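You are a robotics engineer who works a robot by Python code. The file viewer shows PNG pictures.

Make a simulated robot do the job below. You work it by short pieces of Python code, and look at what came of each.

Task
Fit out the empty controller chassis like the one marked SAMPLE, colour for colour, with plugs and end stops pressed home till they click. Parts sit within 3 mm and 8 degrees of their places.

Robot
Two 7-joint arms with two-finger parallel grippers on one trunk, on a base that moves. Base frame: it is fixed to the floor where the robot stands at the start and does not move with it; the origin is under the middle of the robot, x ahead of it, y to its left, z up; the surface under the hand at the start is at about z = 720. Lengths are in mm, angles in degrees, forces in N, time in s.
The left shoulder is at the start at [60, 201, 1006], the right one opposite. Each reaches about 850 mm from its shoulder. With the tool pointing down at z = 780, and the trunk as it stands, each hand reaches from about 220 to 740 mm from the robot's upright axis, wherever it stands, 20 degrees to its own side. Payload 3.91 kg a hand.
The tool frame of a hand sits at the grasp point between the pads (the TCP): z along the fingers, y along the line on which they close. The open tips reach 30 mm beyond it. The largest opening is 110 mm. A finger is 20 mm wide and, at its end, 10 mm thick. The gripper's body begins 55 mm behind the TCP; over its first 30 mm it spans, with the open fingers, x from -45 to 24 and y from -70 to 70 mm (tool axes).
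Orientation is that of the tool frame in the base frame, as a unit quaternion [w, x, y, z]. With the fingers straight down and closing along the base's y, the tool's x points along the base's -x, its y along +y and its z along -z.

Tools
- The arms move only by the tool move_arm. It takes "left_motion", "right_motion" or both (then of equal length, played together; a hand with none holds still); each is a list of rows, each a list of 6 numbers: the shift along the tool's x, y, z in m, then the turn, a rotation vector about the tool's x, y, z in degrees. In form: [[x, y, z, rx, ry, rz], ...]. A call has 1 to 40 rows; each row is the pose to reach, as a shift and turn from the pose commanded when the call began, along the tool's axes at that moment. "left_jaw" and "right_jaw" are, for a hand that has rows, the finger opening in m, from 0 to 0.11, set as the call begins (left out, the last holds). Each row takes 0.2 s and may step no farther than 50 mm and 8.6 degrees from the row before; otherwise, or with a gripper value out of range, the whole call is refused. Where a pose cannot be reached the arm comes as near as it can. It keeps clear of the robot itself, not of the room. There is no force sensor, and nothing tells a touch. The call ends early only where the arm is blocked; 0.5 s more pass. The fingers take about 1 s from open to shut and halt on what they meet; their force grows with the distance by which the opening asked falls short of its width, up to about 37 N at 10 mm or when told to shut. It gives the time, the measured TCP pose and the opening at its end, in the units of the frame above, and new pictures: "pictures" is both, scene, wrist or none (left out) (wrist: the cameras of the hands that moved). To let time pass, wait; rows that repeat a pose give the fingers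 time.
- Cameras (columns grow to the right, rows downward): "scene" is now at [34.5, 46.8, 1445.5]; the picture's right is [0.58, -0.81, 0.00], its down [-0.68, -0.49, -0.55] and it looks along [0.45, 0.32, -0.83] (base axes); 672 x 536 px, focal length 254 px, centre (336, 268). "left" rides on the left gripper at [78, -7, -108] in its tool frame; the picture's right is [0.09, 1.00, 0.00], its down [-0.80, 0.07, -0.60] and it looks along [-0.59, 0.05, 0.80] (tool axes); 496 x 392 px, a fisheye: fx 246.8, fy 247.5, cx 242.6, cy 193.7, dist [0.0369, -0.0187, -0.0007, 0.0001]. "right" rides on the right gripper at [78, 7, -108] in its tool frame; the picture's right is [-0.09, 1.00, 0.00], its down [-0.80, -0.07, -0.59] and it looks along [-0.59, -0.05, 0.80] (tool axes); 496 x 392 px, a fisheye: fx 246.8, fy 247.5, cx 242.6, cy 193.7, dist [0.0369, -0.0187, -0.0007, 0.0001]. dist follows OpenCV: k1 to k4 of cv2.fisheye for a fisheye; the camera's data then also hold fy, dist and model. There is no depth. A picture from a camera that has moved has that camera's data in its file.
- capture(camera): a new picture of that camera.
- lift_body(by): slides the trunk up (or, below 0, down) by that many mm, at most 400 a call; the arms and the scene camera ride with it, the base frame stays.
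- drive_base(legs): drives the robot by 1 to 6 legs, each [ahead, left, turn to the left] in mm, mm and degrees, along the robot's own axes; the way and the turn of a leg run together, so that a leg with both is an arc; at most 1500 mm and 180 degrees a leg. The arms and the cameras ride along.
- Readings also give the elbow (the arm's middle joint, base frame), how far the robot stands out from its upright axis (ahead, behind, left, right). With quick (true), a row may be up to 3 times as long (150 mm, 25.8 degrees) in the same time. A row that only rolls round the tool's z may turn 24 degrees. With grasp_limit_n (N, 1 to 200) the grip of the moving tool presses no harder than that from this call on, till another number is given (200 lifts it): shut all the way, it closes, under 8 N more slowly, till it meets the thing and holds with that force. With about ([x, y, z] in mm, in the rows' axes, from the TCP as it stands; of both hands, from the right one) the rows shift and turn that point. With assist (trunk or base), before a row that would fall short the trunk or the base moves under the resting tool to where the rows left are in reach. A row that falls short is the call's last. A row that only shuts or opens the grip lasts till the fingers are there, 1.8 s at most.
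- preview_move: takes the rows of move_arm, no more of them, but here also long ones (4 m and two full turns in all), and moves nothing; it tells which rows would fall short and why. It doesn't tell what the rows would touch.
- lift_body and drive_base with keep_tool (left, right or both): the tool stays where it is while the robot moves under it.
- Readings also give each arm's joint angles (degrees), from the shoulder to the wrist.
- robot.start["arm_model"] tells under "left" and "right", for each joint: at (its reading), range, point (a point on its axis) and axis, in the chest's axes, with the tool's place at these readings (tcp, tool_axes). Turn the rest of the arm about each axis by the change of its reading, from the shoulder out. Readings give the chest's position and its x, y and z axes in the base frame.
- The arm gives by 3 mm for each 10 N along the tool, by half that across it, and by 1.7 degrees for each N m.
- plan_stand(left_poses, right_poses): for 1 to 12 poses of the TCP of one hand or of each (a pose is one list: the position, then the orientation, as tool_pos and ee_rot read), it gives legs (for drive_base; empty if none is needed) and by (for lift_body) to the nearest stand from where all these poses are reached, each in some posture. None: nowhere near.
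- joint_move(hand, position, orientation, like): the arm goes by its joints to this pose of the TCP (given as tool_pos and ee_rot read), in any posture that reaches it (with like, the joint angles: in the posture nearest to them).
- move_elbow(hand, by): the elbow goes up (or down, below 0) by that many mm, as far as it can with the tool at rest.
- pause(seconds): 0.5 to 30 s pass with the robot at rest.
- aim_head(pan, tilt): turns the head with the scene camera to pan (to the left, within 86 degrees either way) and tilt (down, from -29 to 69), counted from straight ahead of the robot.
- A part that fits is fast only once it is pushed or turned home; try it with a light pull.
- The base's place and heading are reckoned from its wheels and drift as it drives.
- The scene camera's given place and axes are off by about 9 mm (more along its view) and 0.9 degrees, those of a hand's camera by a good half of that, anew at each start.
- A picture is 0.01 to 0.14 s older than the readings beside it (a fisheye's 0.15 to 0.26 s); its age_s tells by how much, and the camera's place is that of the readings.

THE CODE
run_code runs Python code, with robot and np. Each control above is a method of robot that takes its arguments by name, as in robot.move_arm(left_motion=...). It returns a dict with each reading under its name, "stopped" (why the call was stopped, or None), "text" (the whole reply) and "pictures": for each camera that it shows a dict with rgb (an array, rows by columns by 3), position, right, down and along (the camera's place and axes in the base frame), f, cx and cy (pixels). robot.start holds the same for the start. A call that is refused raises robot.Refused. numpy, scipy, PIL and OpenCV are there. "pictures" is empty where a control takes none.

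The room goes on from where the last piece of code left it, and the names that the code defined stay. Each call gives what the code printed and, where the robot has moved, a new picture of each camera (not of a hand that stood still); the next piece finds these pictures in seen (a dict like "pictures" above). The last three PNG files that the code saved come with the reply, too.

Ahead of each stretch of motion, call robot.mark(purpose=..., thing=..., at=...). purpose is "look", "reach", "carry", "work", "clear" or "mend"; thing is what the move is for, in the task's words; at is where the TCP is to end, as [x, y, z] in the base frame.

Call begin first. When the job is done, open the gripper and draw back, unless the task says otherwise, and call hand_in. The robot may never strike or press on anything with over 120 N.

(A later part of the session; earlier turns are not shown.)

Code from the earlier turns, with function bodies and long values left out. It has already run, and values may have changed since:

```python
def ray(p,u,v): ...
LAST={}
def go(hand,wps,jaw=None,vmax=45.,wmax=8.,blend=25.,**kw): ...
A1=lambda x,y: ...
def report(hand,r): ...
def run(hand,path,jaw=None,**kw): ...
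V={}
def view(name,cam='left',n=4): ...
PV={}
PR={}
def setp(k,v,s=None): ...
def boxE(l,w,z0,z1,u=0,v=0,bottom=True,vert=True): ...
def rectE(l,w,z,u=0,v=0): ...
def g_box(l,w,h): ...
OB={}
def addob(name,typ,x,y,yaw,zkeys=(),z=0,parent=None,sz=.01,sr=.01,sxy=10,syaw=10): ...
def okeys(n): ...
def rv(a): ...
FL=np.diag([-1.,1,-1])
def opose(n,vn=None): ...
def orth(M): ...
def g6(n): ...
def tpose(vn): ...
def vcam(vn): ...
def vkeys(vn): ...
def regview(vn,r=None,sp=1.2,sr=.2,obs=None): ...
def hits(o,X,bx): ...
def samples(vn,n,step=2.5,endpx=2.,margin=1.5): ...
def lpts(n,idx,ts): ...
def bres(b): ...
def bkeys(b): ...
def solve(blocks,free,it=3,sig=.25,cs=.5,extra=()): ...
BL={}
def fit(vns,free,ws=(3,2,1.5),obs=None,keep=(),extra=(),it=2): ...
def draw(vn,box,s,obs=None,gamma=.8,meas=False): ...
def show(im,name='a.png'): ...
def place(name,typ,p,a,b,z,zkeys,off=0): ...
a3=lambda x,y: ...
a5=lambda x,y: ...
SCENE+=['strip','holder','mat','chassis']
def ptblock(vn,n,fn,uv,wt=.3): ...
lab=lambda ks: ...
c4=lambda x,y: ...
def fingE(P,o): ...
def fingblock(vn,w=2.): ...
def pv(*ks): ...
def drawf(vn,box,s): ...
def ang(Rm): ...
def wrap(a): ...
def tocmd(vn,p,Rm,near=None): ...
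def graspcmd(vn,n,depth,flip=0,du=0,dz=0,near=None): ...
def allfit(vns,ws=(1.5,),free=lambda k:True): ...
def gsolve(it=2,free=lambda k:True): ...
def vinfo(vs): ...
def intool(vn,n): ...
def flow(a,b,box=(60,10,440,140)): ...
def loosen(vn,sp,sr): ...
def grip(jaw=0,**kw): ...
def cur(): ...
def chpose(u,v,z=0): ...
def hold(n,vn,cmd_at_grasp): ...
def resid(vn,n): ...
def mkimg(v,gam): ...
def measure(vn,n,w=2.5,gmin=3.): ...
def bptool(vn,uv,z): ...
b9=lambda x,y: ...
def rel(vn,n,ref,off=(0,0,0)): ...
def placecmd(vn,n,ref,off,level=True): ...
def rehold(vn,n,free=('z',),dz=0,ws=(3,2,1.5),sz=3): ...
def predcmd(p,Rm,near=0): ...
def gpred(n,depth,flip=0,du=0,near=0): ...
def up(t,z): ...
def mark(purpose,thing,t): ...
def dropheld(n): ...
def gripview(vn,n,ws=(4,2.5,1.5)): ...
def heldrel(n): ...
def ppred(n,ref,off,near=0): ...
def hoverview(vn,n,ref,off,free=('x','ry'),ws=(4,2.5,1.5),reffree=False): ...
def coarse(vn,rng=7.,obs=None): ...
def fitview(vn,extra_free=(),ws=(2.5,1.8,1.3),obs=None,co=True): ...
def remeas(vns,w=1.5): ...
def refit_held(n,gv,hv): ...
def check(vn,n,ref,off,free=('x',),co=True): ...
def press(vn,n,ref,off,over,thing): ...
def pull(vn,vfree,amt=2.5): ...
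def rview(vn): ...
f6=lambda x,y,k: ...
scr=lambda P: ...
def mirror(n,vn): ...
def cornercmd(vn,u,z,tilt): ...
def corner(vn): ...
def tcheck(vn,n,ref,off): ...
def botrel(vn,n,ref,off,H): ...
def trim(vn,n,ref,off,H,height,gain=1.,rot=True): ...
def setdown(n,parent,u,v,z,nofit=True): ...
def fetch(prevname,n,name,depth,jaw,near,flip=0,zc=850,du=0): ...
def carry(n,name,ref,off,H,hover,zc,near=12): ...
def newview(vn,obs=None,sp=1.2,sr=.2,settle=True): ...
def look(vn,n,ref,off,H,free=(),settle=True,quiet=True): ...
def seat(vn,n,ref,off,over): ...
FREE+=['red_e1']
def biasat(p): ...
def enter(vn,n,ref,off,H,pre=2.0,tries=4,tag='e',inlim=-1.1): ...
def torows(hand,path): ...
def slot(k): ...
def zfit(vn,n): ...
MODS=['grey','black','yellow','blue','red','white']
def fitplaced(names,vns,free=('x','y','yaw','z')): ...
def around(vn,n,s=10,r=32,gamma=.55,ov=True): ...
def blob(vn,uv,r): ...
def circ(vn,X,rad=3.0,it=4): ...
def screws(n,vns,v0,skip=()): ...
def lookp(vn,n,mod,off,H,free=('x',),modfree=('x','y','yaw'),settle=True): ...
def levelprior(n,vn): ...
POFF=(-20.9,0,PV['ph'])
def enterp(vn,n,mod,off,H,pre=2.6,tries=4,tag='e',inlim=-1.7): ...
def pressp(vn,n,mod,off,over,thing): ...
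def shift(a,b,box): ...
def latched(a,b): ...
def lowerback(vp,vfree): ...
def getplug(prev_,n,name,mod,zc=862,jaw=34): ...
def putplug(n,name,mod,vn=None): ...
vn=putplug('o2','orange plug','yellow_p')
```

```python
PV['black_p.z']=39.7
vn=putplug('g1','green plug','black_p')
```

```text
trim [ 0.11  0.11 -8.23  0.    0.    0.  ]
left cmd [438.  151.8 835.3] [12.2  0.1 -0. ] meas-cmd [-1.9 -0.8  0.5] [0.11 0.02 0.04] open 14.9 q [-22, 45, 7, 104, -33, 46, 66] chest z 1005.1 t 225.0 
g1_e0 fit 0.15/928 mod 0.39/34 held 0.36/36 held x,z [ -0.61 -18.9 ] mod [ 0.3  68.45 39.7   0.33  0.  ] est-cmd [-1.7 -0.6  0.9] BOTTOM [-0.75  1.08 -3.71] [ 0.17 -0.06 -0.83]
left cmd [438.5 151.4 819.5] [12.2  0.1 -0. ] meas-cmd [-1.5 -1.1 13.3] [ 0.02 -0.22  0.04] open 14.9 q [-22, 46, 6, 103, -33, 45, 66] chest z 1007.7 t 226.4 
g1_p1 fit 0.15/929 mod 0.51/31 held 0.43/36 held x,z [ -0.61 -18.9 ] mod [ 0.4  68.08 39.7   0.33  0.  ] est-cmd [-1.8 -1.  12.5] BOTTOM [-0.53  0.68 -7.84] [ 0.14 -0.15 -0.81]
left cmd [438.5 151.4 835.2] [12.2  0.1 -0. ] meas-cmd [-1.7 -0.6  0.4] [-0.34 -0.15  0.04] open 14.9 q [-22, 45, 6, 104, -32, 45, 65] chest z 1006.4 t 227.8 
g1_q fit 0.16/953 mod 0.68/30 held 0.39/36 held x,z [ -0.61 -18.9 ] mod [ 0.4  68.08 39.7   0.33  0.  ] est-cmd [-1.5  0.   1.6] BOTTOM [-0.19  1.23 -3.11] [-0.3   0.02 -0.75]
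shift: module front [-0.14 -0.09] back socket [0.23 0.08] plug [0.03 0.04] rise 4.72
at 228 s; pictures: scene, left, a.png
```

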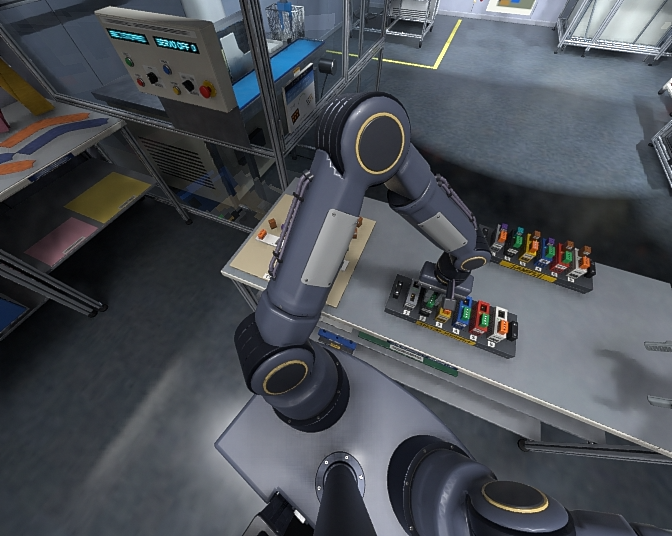

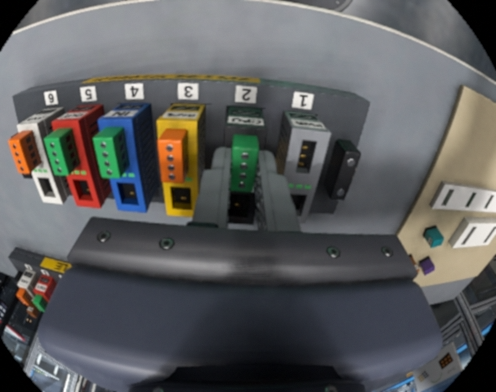

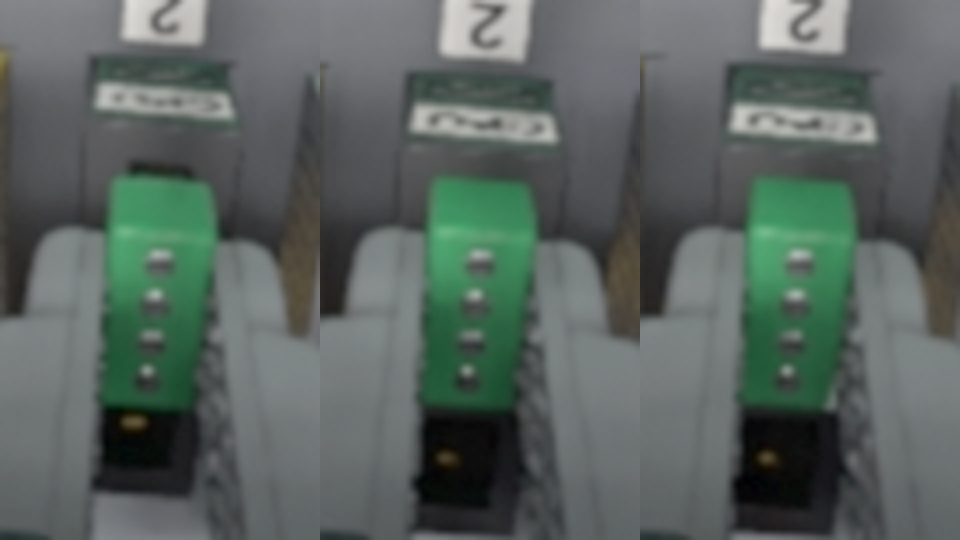

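```python
lowerback('g1_p1',vn);setdown('g1','black_p',*POFF)
PV['black_p.x']=-.2;PV['black_p.y']=68.7;PV['black_p.yaw']=-.3;OB['black_p']['nofit']=True
getplug('green plug','o3','orange plug','grey_p')
```

```text
left cmd [438.5 151.4 830. ] [12.2  0.1 -0. ] meas-cmd [-2.4  0.9  2.9] [-0.22 -0.13  0.16] open 14.9 q [-22, 46, 6, 104, -33, 44, 66] chest z 1006.6 t 228.8 
[365.9 734.1 773.4  12.7   0.2   0.1]
17 every row is in reach
left cmd [438.5 151.4 830. ] [12.2  0.1 -0. ] meas-cmd [-3.8  0.1  2.5] [0.21 0.14 0.27] open 33.5 q [-22, 46, 6, 104, -32, 45, 66] chest z 1006.6 t 229.6 
left cmd [365.9 734.1 773.4] [12.7  0.2  0.1] meas-cmd [-2.7 -3.   1.7] [-0.07 -0.11  0.15] open 33.5 q [53, 37, 0, 82, -16, 45, -30] chest z 1006.1 t 234.1 
left cmd [365.9 734.1 773.4] [12.7  0.2  0.1] meas-cmd [-2.8 -1.6  2.9] [0.13 0.14 0.03] open 14.7 q [53, 37, 0, 83, -16, 45, -30] chest z 1006.1 t 235.2 
(0.16856331615967307, 252)
o3_a d [ 0.15 -0.75 -0.2  -0.15  0.15  0.02] est-cmd [-2.1 -2.   2.1] [ 0.08 -0.18  0.05] read-cmd [-2.8 -1.6  2.9] cam-cmd [-1.8 -0.8  1.6]
held [  0.12   0.94 -17.35] 0
o3_h.x=0.05(0.10) o3_h.y=-0.13(0.08) o3_h.z=-17.35(0.05) o3_h.yaw=0.07(0.26) o3_h.rx=0.02(0.27) o3_h.ry=-0.64(0.41)
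o3_a o3_h {0: 0.17, 1: 0.47, 2: 0.18, 3: -0.82, 4: -0.18, 8: -0.18, 9: 0.14}
o3_h.x=0.13(0.09) o3_h.y=-0.10(0.08) o3_h.z=-17.35(0.05) o3_h.yaw=0.00(0.26) o3_h.rx=0.00(0.27)
o3_a was -17.35 now [np.float64(-18.01), np.float64(0.29), np.float64(-0.07)] 0.69
[427.1 196.3 842.   12.8   0.2   0. ]
16 every row is in reach
left cmd [427.1 196.3 842. ] [12.8  0.2  0. ] meas-cmd [-1.3 -0.6  1.3] [ 0.06  0.11 -0.02] open 14.7 q [-17, 40, 6, 109, -34, 44, 62] chest z 1004.9 t 239.4 
o3_b fit 0.19/831 mod 0.19/61 held 0.36/35 held x,z [  0.08 -17.35] mod [ -0.27 114.55  39.8    0.11   0.  ] est-cmd [0.4 0.7 2.1] BOTTOM [2.09 1.52 5.59] [ 0.21 -0.06 -0.14]
at 240 s; pictures: scene, left, a.png
```

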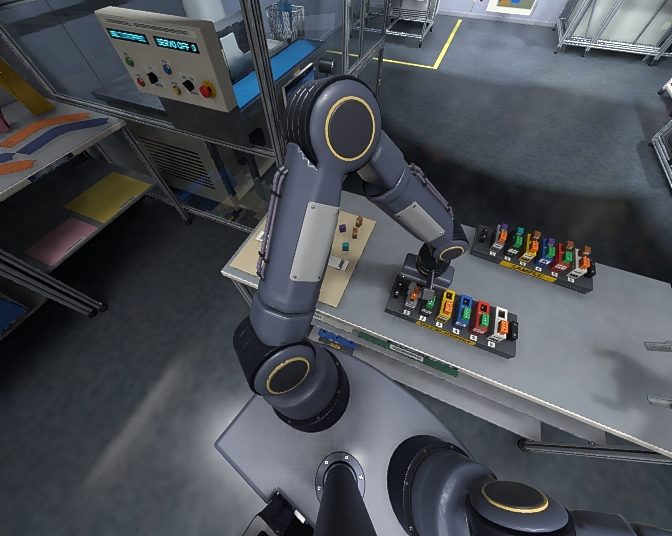

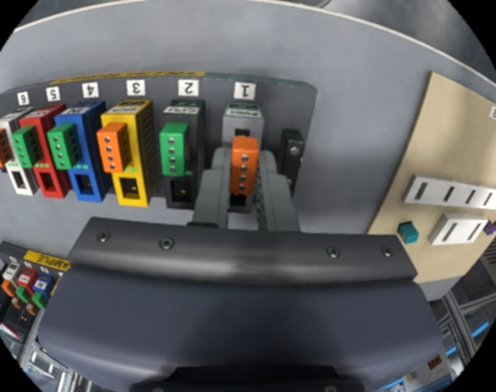

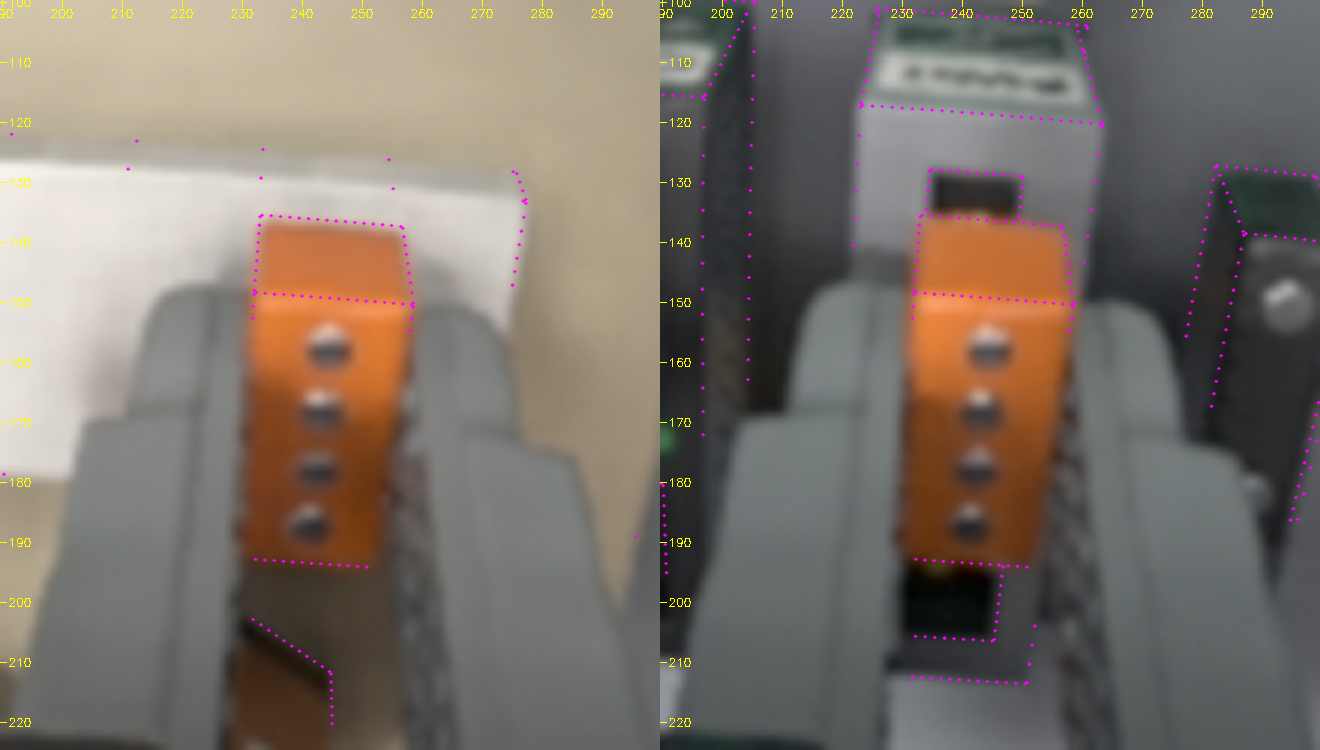

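```python
vn=putplug('o3','orange plug','grey_p')
```

```text
trim [-1.2  -1.47 -8.59  0.    0.    0.  ]
left cmd [425.9 194.8 833.4] [12.8  0.2  0. ] meas-cmd [-1.3 -1.2  2.9] [ 0.06  0.11 -0.02] open 14.7 q [-18, 41, 6, 110, -34, 43, 64] chest z 1004.9 t 240.7 
o3_e0 fit 0.20/810 mod 0.20/43 held 0.52/37 held x,z [  0.18 -17.35] mod [ -0.41 114.45  39.8   -0.1    0.  ] est-cmd [-0.2 -0.2  1.9] BOTTOM [ 0.08 -0.38 -3.22] [ 0.21 -0.05  0.08]
left cmd [425.8 195.1 817.1] [12.8  0.2  0. ] meas-cmd [-2.9 -1.3 13.5] [-0.02 -0.13 -0.02] open 14.7 q [-18, 42, 5, 110, -35, 42, 64] chest z 1006.5 t 242.2 
o3_p1 fit 0.20/793 mod 0.28/44 held 0.45/37 held x,z [  0.18 -17.35] mod [ -0.55 114.16  39.8   -0.1    0.  ] est-cmd [-0.5 -0.5 13.4] BOTTOM [-0.02 -0.05 -7.98] [ 0.15 -0.25  0.08]
left cmd [425.8 195.1 832.6] [12.8  0.2  0. ] meas-cmd [-2.4 -1.6  3.2] [ 0.1  -0.23 -0.13] open 14.7 q [-17, 41, 7, 110, -36, 43, 65] chest z 1006.6 t 243.5 
o3_q fit 0.21/804 mod 1.21/41 held 0.43/37 held x,z [  0.18 -17.35] mod [ -0.55 114.16  39.8   -0.1    0.  ] est-cmd [-0.9 -0.4  1.8] BOTTOM [-0.25  0.14 -4.09] [ 0.16 -0.42  0.04]
shift: module front [-0.04  0.01] back socket [-0.1   0.63] plug [0.08 0.04] rise 3.89
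at 244 s; pictures: scene, left, a.png
```

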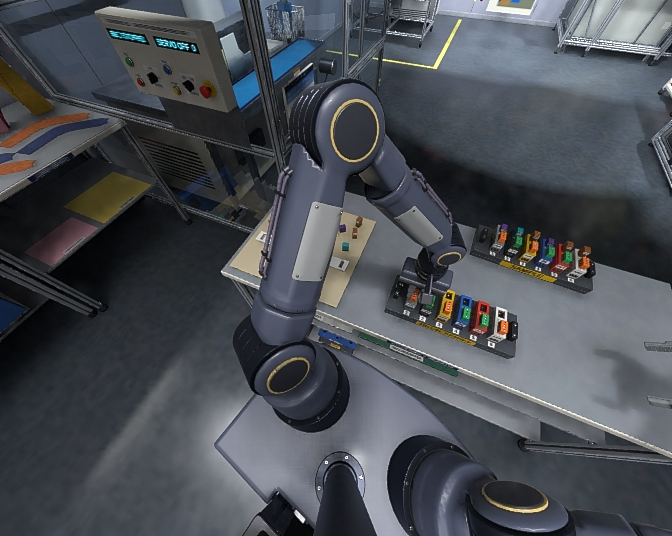

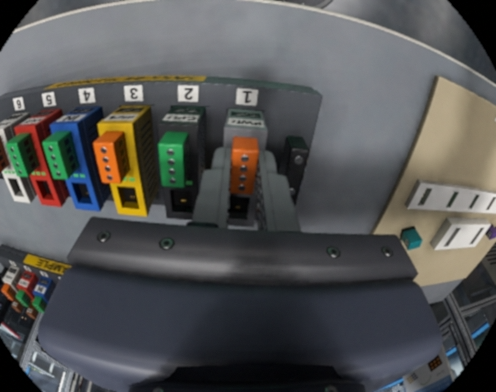

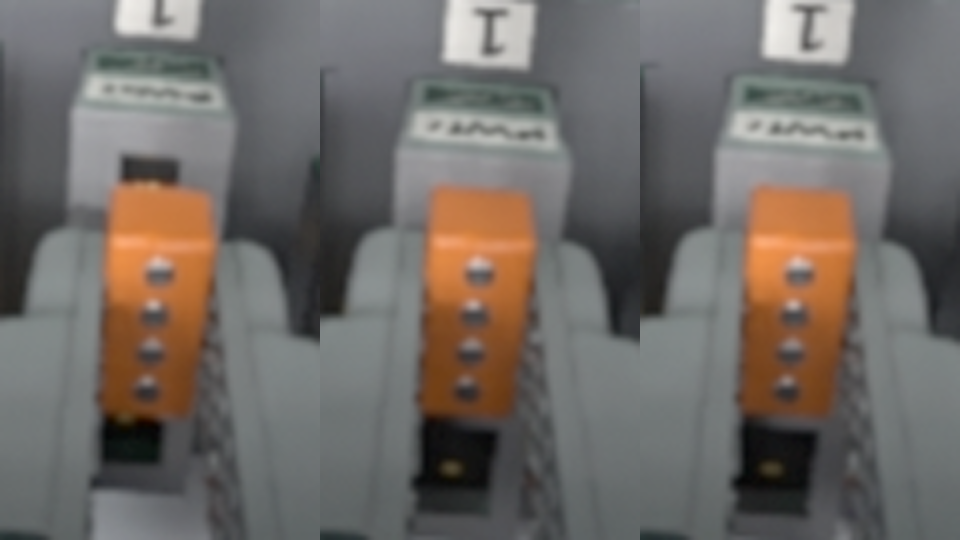

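```python
lowerback('o3_p1',vn);setdown('o3','grey_p',*POFF)
fitplaced(['black_p'],['o3_b','o3_e0'],free=('x','y','yaw'))
def tostop(n,prev_,name,zc):
    g=gpred(n+'_p',14,near=13);t=cur();print(g.round(1))
    mark('clear',prev_,up(t,zc));grip(24)
    mark('reach',name,g);go('left',[up(t,zc),up(g,zc),g],blend=10,vmax=25)
    newview(n+'_r',sp=3);print(fitview(n+'_r'));vinfo([n+'_r']);BL.pop(n+'_r');print('in tool',intool(n+'_r',n+'_p'))
    show(draw(n+'_r',(150,80,330,235),5,gamma=.7))
tostop('es1','orange plug','first end stop',852)
```

```text
left cmd [425.8 195.1 827.4] [12.8  0.2  0. ] meas-cmd [-2.  -0.7  2.8] [ 0.1  -0.23 -0.13] open 14.7 q [-17, 41, 7, 110, -36, 42, 65] chest z 1007.0 t 244.5 
black_p.x=0.10(0.11) black_p.y=68.53(0.08) black_p.z=39.70(0.28) black_p.yaw=-0.38(0.14)
[437.9 244.2 793.   13.    0.1   0.1]
left cmd [425.8 195.1 827.4] [12.8  0.2  0. ] meas-cmd [-2.9 -0.1  1.4] [-0.07  0.33 -0.02] open 23.7 q [-16, 42, 7, 110, -36, 42, 64] chest z 1006.8 t 245.3 
left cmd [437.9 244.2 793. ] [13.   0.1  0.1] meas-cmd [-3.7 -0.4  0.8] [-0.14  0.23 -0.22] open 23.7 q [-10, 44, 3, 111, -38, 36, 59] chest z 1006.8 t 247.2 
(0.2982667912199809, 598)
es1_r d [ 1.08 -0.05 -0.74  0.02 -0.07 -0.01] est-cmd [-2.7 -0.1  0.6] [-0.22 -0.12 -0.11] read-cmd [-3.6 -0.7  0.9] cam-cmd [-3.9  0.6  1.8]
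in tool (array([  1.04,  -2.18, -14.96]), array([0.02, 0.03, 0.2 ]))
at 248 s; pictures: scene, left, a.png
```

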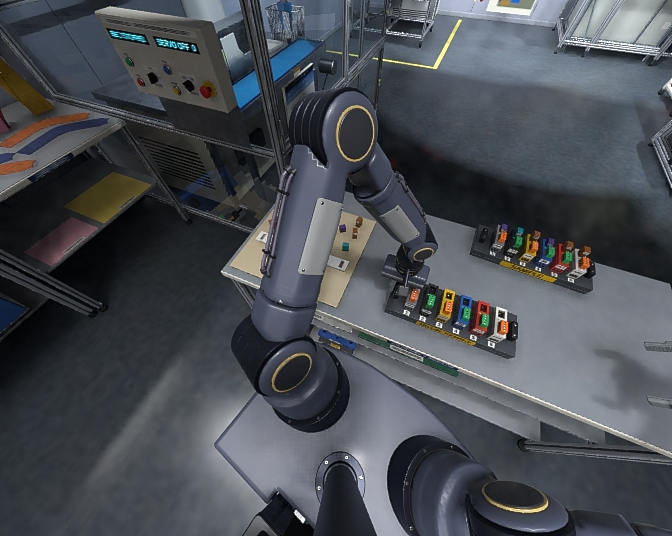

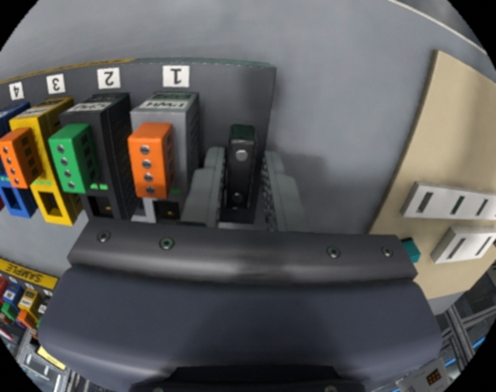

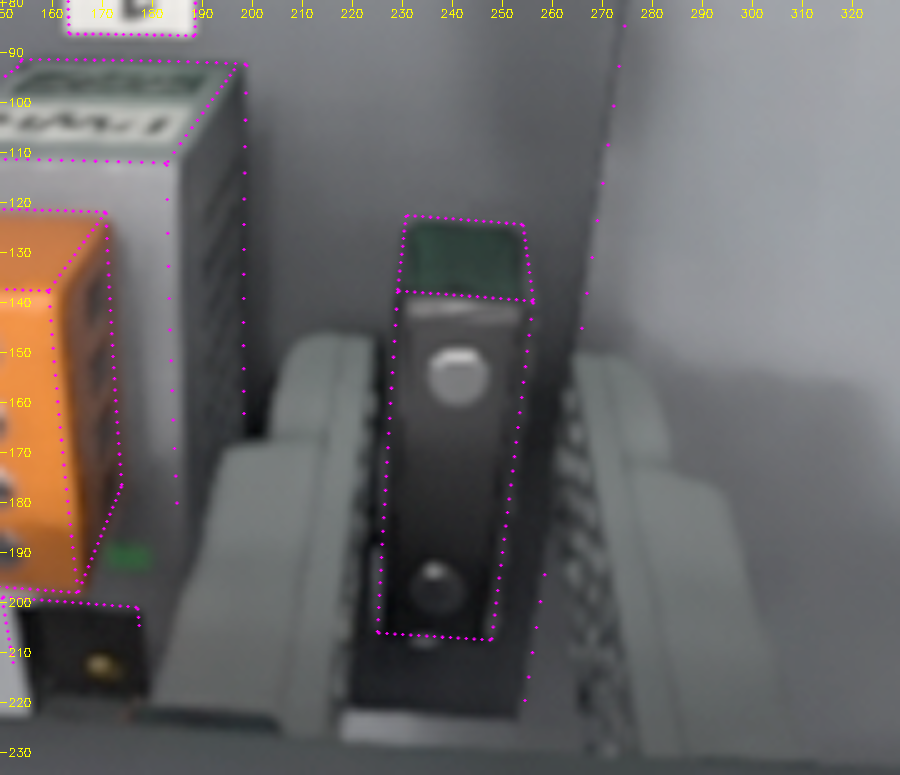

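```python
def recheck(n,name,amt=3.7):
    q,a=intool(n+'_r',n+'_p');t=cur();R2=opose('chassis')[1];t[:3]+=R2@np.array([0,.85*q[1],0])
    mark('work',name,t)
    run('left',np.array([t,t]),0);grip(0) if LAST['left']['left_opening']>15.6 else None
    run('left',np.array([t-[0,0,d,0,0,0] for d in(4.5,9,11.5)]))
    newview(n+'_r1',sp=3);fitview(n+'_r1');BL.pop(n+'_r1')
    run('left',np.array([t-[0,0,4,0,0,0],t+[0,0,1,0,0,0],t+[0,0,amt,0,0,0]]))
    newview(n+'_r2',sp=3);fitview(n+'_r2');BL.pop(n+'_r2');vinfo([n+'_r',n+'_r1',n+'_r2'])
    print([tpose(n+k)[0].round(2) for k in('_r','_r1','_r2')],'stop shift in grip',shift(V[n+'_r1'],V[n+'_r2'],(235,128,255,200)))
recheck('es1','first end stop')
```

```text
left cmd [438.3 242.4 793. ] [13.   0.1  0.1] meas-cmd [-3.3 -1.4  1.9] [-0.02  0.24 -0.22] open 14.8 q [-11, 44, 3, 111, -38, 36, 59] chest z 1006.9 t 248.5 
left cmd [438.3 242.4 781.5] [13.   0.1  0.1] meas-cmd [-2.6 -2.1 11.6] [ 0.1   0.14 -0.22] open 14.8 q [-11, 44, 3, 111, -38, 36, 59] chest z 1005.6 t 249.3 
left cmd [438.3 242.4 796.7] [13.   0.1  0.1] meas-cmd [-2.7 -2.2  1.3] [-0.03  0.36 -0.22] open 14.8 q [-11, 43, 3, 111, -38, 37, 59] chest z 1006.2 t 250.9 
es1_r d [ 1.08 -0.05 -0.74  0.02 -0.07 -0.01] est-cmd [-2.7 -0.1  0.6] [-0.22 -0.12 -0.11] read-cmd [-3.6 -0.7  0.9] cam-cmd [-3.9  0.6  1.8]
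es1_r1 d [-0.11 -0.05 -0.4   0.03  0.01 -0.03] est-cmd [-2.7 -0.9 11.5] [-0.23 -0.19  0.21] read-cmd [-2.6 -2.1 11.6] cam-cmd [-2.6  0.5 12.2]
es1_r2 d [-0.17  0.24 -0.37  0.08 -0.02 -0.01] est-cmd [-2.1 -1.4  1.8] [-0.22 -0.35  0.21] read-cmd [-2.7 -2.3  1.3] cam-cmd [-1.1 -0.9  2.9]
[array([435.21, 244.1 , 793.58]), array([435.6 , 241.53, 792.99]), array([436.22, 241.02, 798.43])] stop shift in grip [-0.01 -0.06]
at 251 s; pictures: scene, left
```

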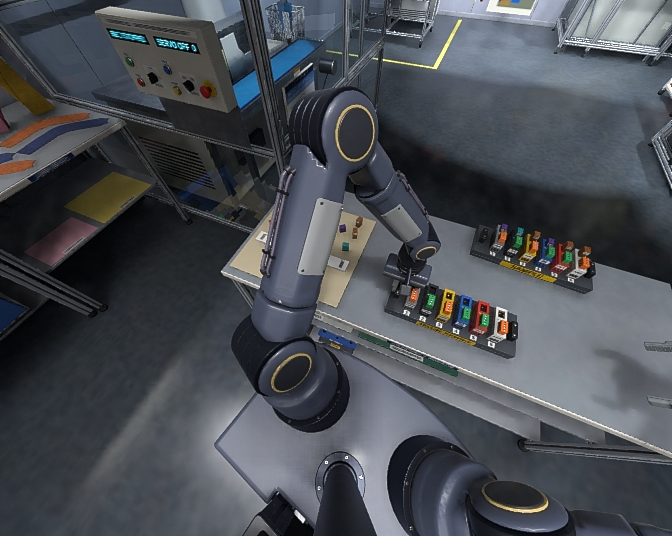

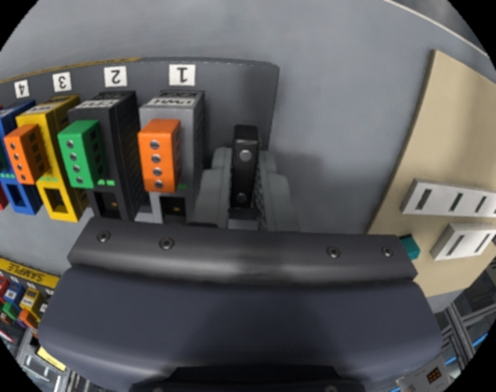

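```python
q,a=intool('es1_r1','es1_p');print(q,a)
SCENE.remove('es1_p');SCENE.append('es1_h');addob('es1_h','stop',q[0],-.1,0,z=q[2],parent='tool',sz=.3,sr=.01,sxy=.3,syaw=.01);PV['es1_h.ry']=a[1]
EH=PV['eh']+14.7;EOFF=(0,PV['ev'],PV['eh'])
mark('mend','first end stop',cur())
t=cur();run('left',np.array([t+[0,0,d,0,0,0] for d in(6,11,13.5)]))
e,a=look('es1_u','es1','chassis',EOFF,EH,free=('x',))
show(draw('es1_u',(190,95,300,225),6,gamma=.7))
```

```text
[  1.25   0.34 -14.37] [-0.31 -0.05  0.21]
left cmd [438.3 242.4 810.2] [13.   0.1  0.1] meas-cmd [-2.  -1.7  2.2] [-0.24  0.1  -0.22] open 14.8 q [-11, 41, 4, 111, -37, 39, 58] chest z 1006.2 t 252.3 
es1_h.x=1.49(0.09) es1_h.y=-0.10(0.09) es1_h.z=-14.37(0.20)
es1_u fit 0.28 692 held res 0.49 45 est-cmd [-1.1 -1.4  1.7] BOTTOM [ 1.54 -1.1   4.38] [ 0.08 -0.07 -0.04]
at 253 s; pictures: scene, left, a.png
```

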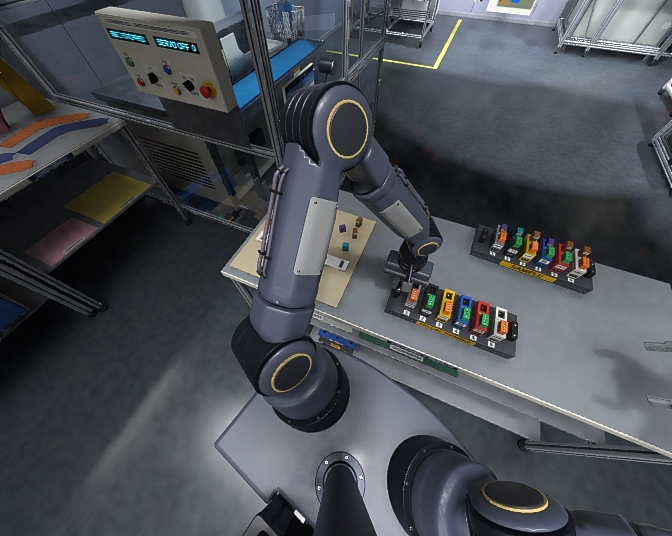

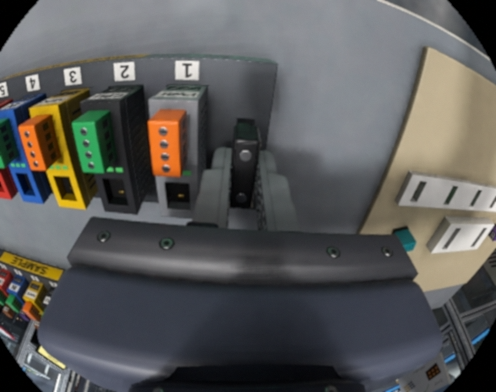

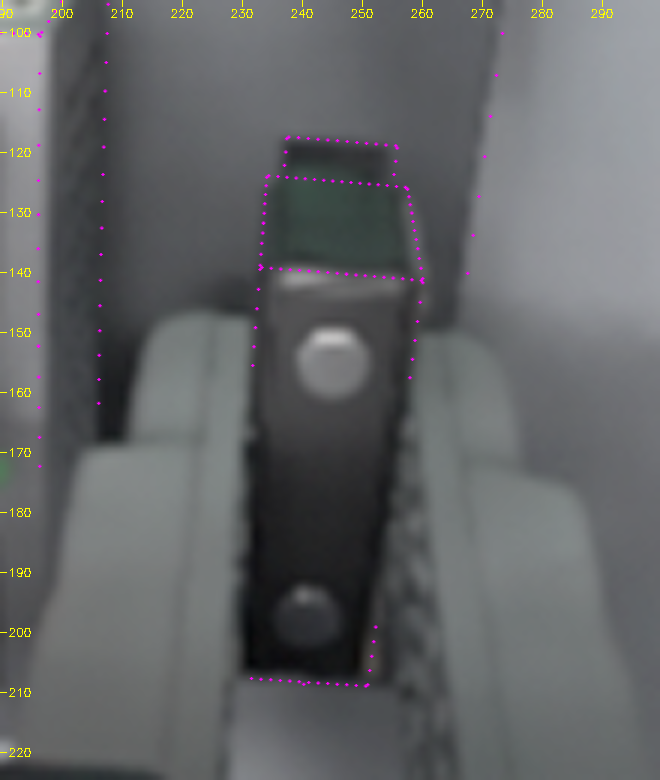

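```python
FREE.append('es1_r')
vn=enter('es1_u','es1','chassis',EOFF,EH,pre=3.3,inlim=-2.2,tag='f')
if vn:
    t=trim(vn,'es1','chassis',EOFF,EH,-11,gain=.6,rot=False)
    mark('work','first end stop',t)
    run('left',np.array([t+[0,0,d,0,0,0] for d in(4,0,-5.5,-10.5,-14,-15.5)]))
    e,a=look('es1_v','es1','chassis',EOFF,EH,free=('z',))
```

```text
trim [-1.59  0.82 -7.68  0.    0.    0.  ]
left cmd [436.7 243.2 802.5] [13.   0.1  0.1] meas-cmd [-2.6 -2.5  2.4] [-0.12  0.12 -0.22] open 14.8 q [-11, 42, 3, 111, -37, 38, 58] chest z 1006.2 t 253.6 
es1_f0 fit 0.28 654 held res 0.88 50 est-cmd [-0.9 -1.9  1.9] BOTTOM [ 0.27 -0.5  -3.15] [ 0.09 -0.04 -0.05]
!! poor fit
trim [-0.22  0.26 -7.85  0.    0.    0.  ]
left cmd [436.5 243.5 779.1] [13.   0.1  0.1] meas-cmd [-2.2 -2.3 14.5] [ 0.    0.02 -0.22] open 14.8 q [-11, 44, 2, 111, -38, 36, 59] chest z 1007.3 t 255.5 
es1_h.x=1.49(0.09) es1_h.y=-0.10(0.09) es1_h.z=-14.77(0.21)
es1_v fit 0.31 611 held res 0.45 50 est-cmd [-1.  -2.1 13.9] BOTTOM [  0.07  -0.3  -14.91] [ 0.17 -0.11 -0.02]
at 256 s; pictures: scene, left
```

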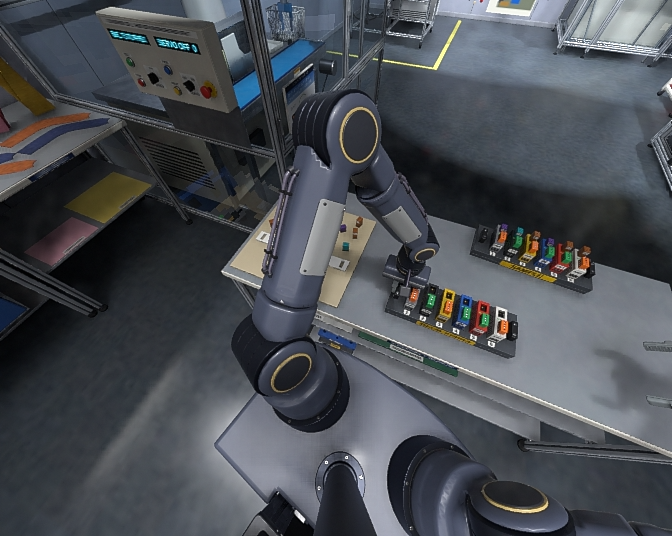

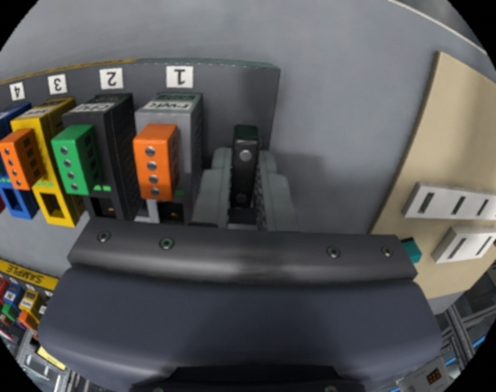

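```python
def slippull(n,name,zneutral):
    t=up(cur(),zneutral);mark('work',name,t+[0,0,9,0,0,0])
    run('left',np.array([(cur()+t)/2,t]))
    run('left',np.array([t,t,t+[0,0,2,0,0,0],t+[0,0,5.5,0,0,0],t+[0,0,8.5,0,0,0]]),0,grasp_limit_n=2.5)
    if n+'_h' in SCENE: SCENE.remove(n+'_h');SCENE.append(n+'_p')
    newview(n+'_w',sp=3);print(fitview(n+'_w'));BL.pop(n+'_w');vinfo([n+'_w']);print(intool(n+'_w',n+'_p'))
    show(draw(n+'_w',(190,95,300,225),6,gamma=.7))
slippull('es1','first end stop',790.6)
```

```text
left cmd [436.5 243.5 790.6] [13.   0.1  0.1] meas-cmd [-2.1 -2.2  3. ] [-0.12  0.12 -0.22] open 14.8 q [-11, 44, 2, 111, -38, 36, 59] chest z 1006.0 t 256.7 
left cmd [436.5 243.5 799.1] [13.   0.1  0.1] meas-cmd [-0.8 -1.2  2.3] [-0.14  0.23 -0.22] open 15.6 q [-10, 43, 4, 111, -38, 38, 59] chest z 1006.0 t 258.0 
(0.2875519111027792, 640)
es1_w d [-0.24 -0.58 -0.9   0.14  0.09  0.03] est-cmd [-0.9 -1.6  1.6] [-0.18 -0.29 -0.01] read-cmd [-0.7 -1.2  2.3] cam-cmd [-0.7 -0.8  2.8]
(array([  1.25,   0.  , -22.11]), array([-0.08, -0.14,  0.16]))
at 259 s; pictures: scene, left, a.png
```

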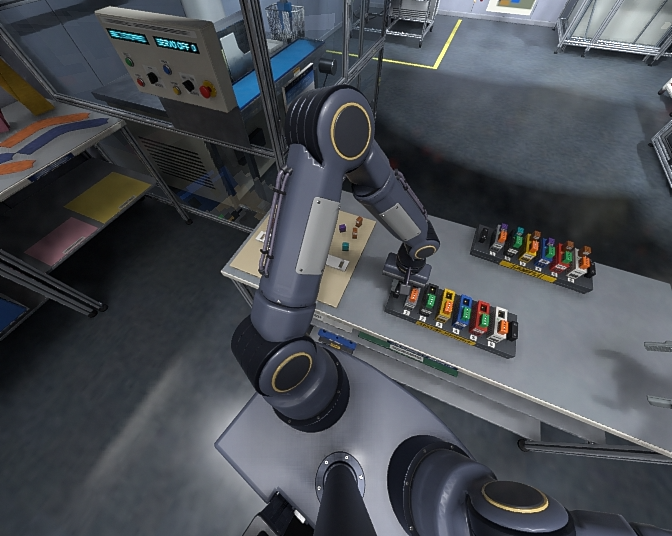

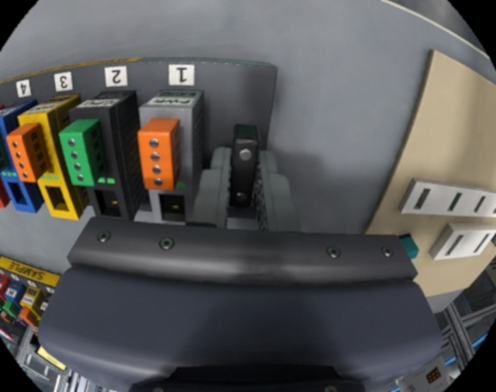

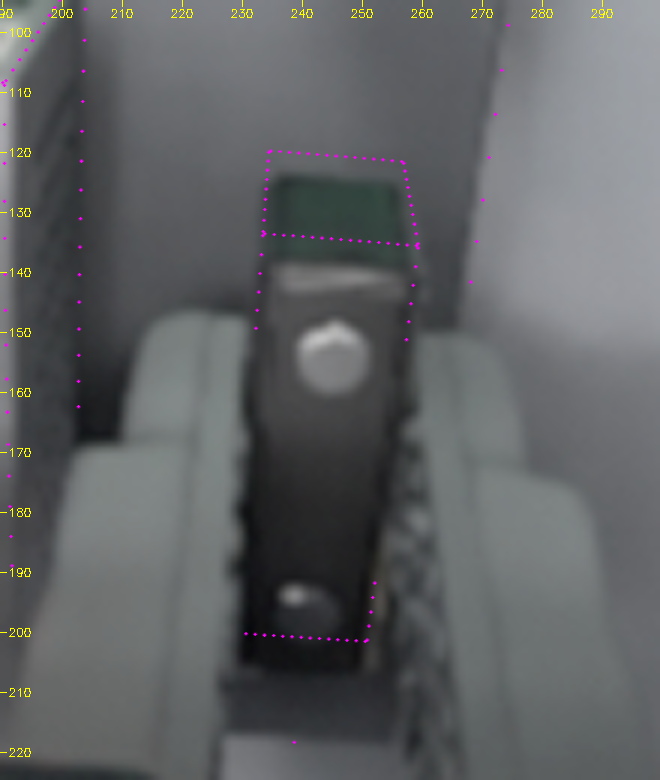

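```python
SCENE.remove('es1_p');SCENE.append('es1_h')
for v in('es1_v','es1_w'):
    tp,tR=tpose(v);tR=tR@FL
    print(v,[bptool(v,circ(v,tp+tR@[1.45+s_,0,-13.9]),-13.9) for s_ in(-15,15)])
mark('mend','first end stop',cur())
t=cur();run('left',np.array([t,t+[0,0,4,0,0,0],t+[0,0,8.5,0,0,0],t+[0,0,11,0,0,0]]),0,grasp_limit_n=200)
e,a=look('es1_u2','es1','chassis',EOFF,EH,free=('z',))
show(draw('es1_u2',(190,95,300,225),6,gamma=.7))
```

```text
es1_v [array([-13.7 ,  -0.09, -13.9 ]), array([ 16.73,   0.18, -13.9 ])]
es1_w [array([-14.18,  -0.13, -13.9 ]), array([ 15.85,   0.03, -13.9 ])]
left cmd [436.5 243.5 810.1] [13.   0.1  0.1] meas-cmd [ 0.4 -1.6  2.5] [-0.25  0.22 -0.22] open 15.0 q [-10, 41, 5, 111, -37, 39, 58] chest z 1006.0 t 259.7 
es1_h.x=1.49(0.09) es1_h.y=-0.10(0.09) es1_h.z=-14.27(0.31)
es1_u2 fit 0.27 692 held res 0.82 43 est-cmd [-0.4 -1.   1.7] BOTTOM [0.62 0.65 4.44] [ 0.12  0.12 -0.01]
!! poor fit
at 260 s; pictures: scene, left, a.png
```

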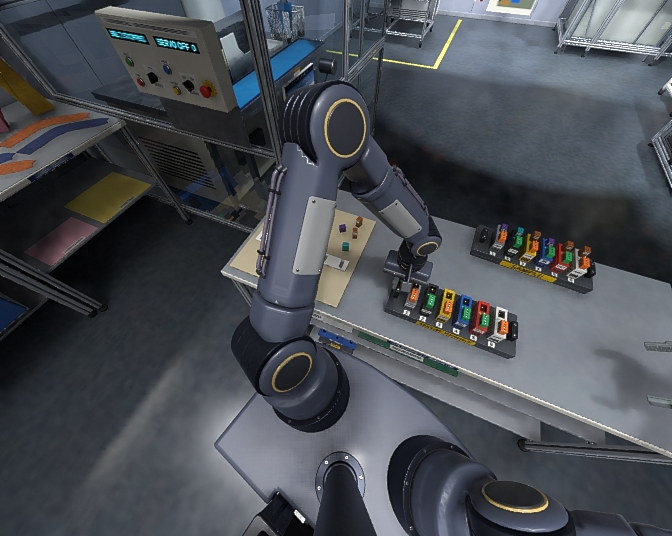

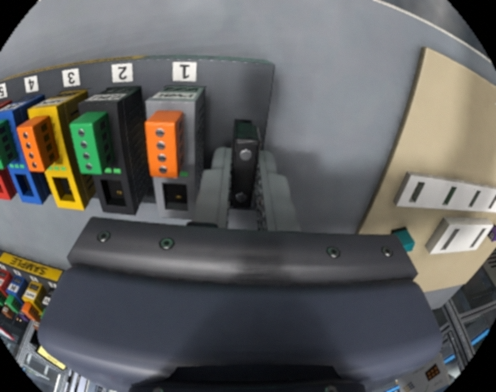

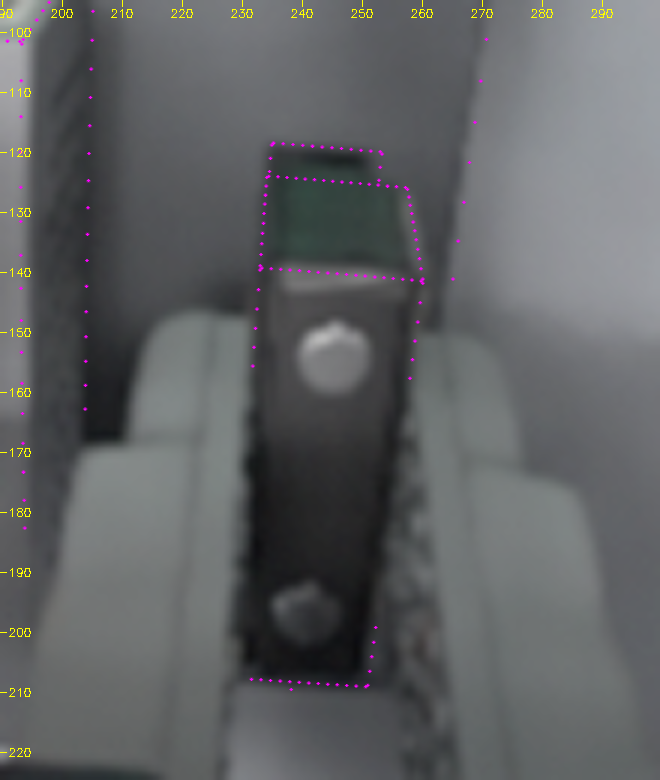

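```python
PV['es1_h.z']=-15.6;print(botrel('es1_u2','es1','chassis',EOFF,EH))
vn=enter('es1_u2','es1','chassis',EOFF,EH,pre=3.3,inlim=-2.2,tag='g')
if vn:
    t=trim(vn,'es1','chassis',EOFF,EH,-11,gain=.6,rot=False)
    mark('work','first end stop',t)
    run('left',np.array([t+[0,0,d,0,0,0] for d in(4,0,-5.5,-10.5,-14.5,-16.5)]))
    e,a=look('es1_v2','es1','chassis',EOFF,EH)
    print(tpose('es1_v2')[0],tpose(vn)[0]-V[vn]['cmd'][:3])
```

```text
(array([0.62, 0.65, 3.1 ]), array([ 0.12,  0.12, -0.01]))
trim [-0.1  -0.51 -6.4   0.    0.    0.  ]
left cmd [436.4 243.  803.7] [13.   0.1  0.1] meas-cmd [-0.3 -1.7  2.2] [-0.16  0.46 -0.34] open 14.9 q [-10, 42, 4, 110, -37, 39, 58] chest z 1006.0 t 261.0 
es1_g0 fit 0.28 654 held res 0.61 49 est-cmd [-0.2 -1.5  1.7] BOTTOM [ 0.3  -0.27 -3.31] [ 0.22  0.39 -0.01]
!! poor fit
trim [-0.21  0.12 -7.69  0.    0.    0.  ]
left cmd [436.2 243.1 779.5] [13.   0.1  0.1] meas-cmd [-1.6 -2.2 14.7] [-0.01  0.13 -0.22] open 14.9 q [-11, 44, 3, 111, -38, 37, 59] chest z 1006.7 t 262.9 
es1_v2 fit 0.31 610 held res 0.39 49 est-cmd [-0.7 -1.6 14.4] BOTTOM [ -0.03  -0.16 -14.86] [ 0.17 -0.01 -0.04]
[435.49 241.52 793.87] [-0.15 -1.45  1.72]
at 263 s; pictures: scene, left
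```

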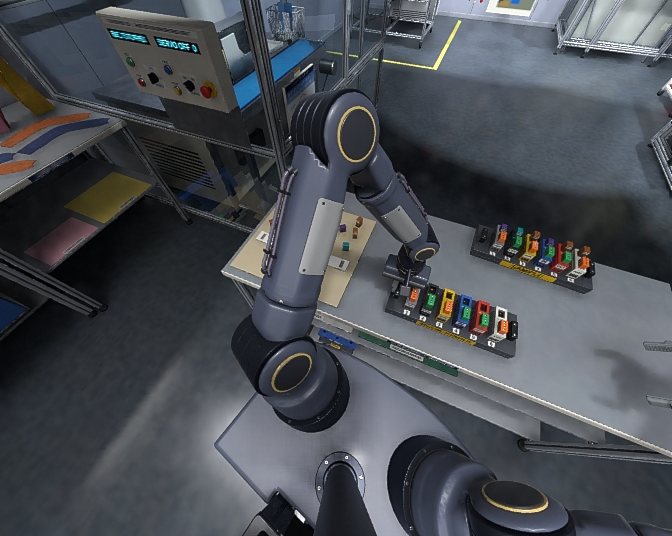

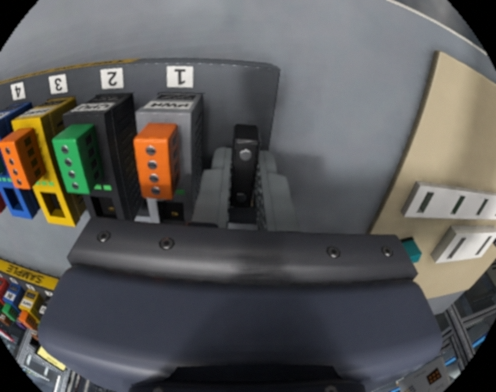

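```python
def stopz(vn,v0):
    p2,R2=opose('chassis');cam=vcam(vn);out=[]
    for s_ in(-15,15):
        b=circ(vn,p2+R2@[s_,v0,26]);c0=R2.T@(cam['position']-p2);d=R2.T@ray(cam,*b);out.append((c0+d*(s_-.1-c0[0])/d[0]).round(2))
    return out
def slippull(n,name,zneutral,v0,relax=True):
    t=up(cur(),zneutral);mark('work',name,t+[0,0,8,0,0,0])
    if relax: run('left',np.array([(cur()+t)/2,t]))
    grip(0,grasp_limit_n=1.2);r=robot.pause(seconds=1.2);print('opening',r['left_opening'])
    run('left',np.array([t+[0,0,2,0,0,0],t+[0,0,5,0,0,0],t+[0,0,8,0,0,0]]))
    if n+'_h' in SCENE: SCENE.remove(n+'_h');SCENE.append(n+'_p')
    newview(n+'_w',sp=3);print(fitview(n+'_w'));BL.pop(n+'_w');vinfo([n+'_w']);print(intool(n+'_w',n+'_p'),'screws',stopz(n+'_w',v0))
    show(draw(n+'_w',(190,95,300,225),6,gamma=.7))
slippull('es1','first end stop',791.5,158)
```

```text
left cmd [436.2 243.1 791.5] [13.   0.1  0.1] meas-cmd [-1.6 -2.1  2.7] [-0.12  0.12 -0.22] open 14.9 q [-11, 44, 3, 111, -38, 36, 59] chest z 1005.5 t 264.1 
left cmd [436.2 243.1 791.5] [13.   0.1  0.1] meas-cmd [-1.7 -1.9  2.7] [-0.35  0.09 -0.22] open 15.8 q [-11, 44, 3, 111, -38, 36, 59] chest z 1005.9 t 265.1 
opening 15.8
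left cmd [436.2 243.1 799.5] [13.   0.1  0.1] meas-cmd [-1.9 -1.5  0.9] [-0.14  0.23 -0.34] open 15.7 q [-11, 43, 4, 111, -38, 37, 59] chest z 1005.9 t 267.4 
(0.2903615055196205, 626)
es1_w d [ 0.54  0.13 -0.19  0.14  0.01  0.04] est-cmd [-1.4 -1.3  1.2] [-0.22 -0.34  0.05] read-cmd [-1.8 -1.5  1. ] cam-cmd [-2.1 -1.4  1.8]
(array([  2.07,  -0.07, -22.08]), array([-0.14, -0.19,  0.2 ])) screws [array([-15.1 , 158.08,  30.04]), array([ 14.9 , 159.05,  29.39])]
at 268 s; pictures: scene, left, a.png
```

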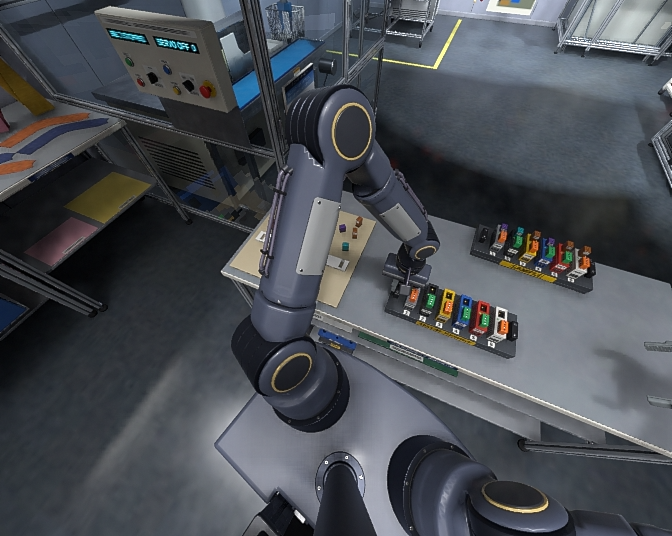

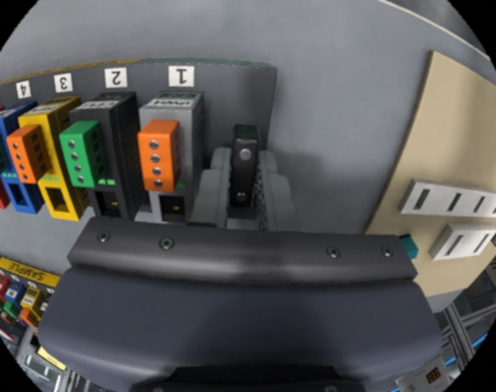

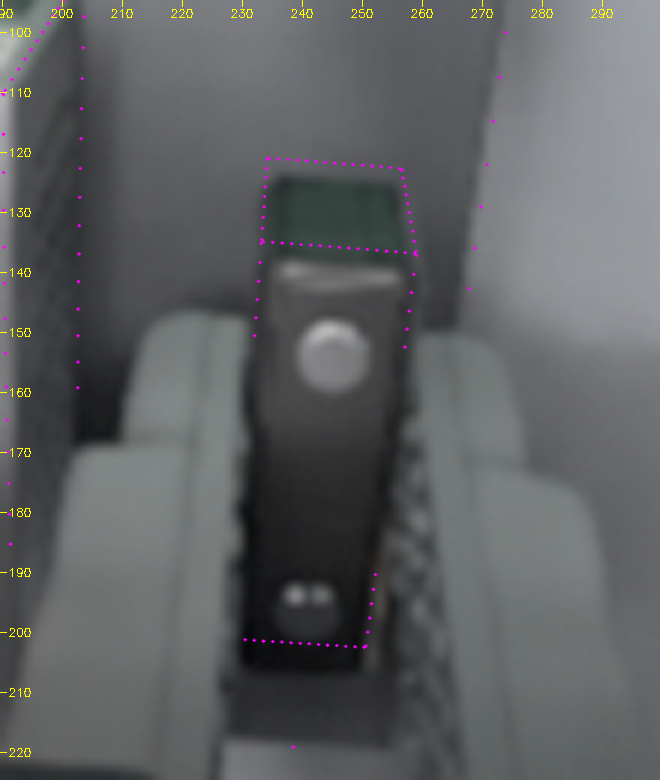

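```python
import inspect
print(EOFF,EH)
from PIL import Image
for c in ['scene','left','right']:
    r=robot.capture(camera=c)
    im=r['pictures'][c]['rgb']
    Image.fromarray(im).resize((im.shape[1]*2,im.shape[0]*2),Image.LANCZOS).save(c+'_now.png')
```

```text
(0, np.float64(157.87465389556525), np.float64(25.003956431374302)) 39.7039564313743
at 268 s; pictures: scene_now.png, left_now.png, right_now.png
```

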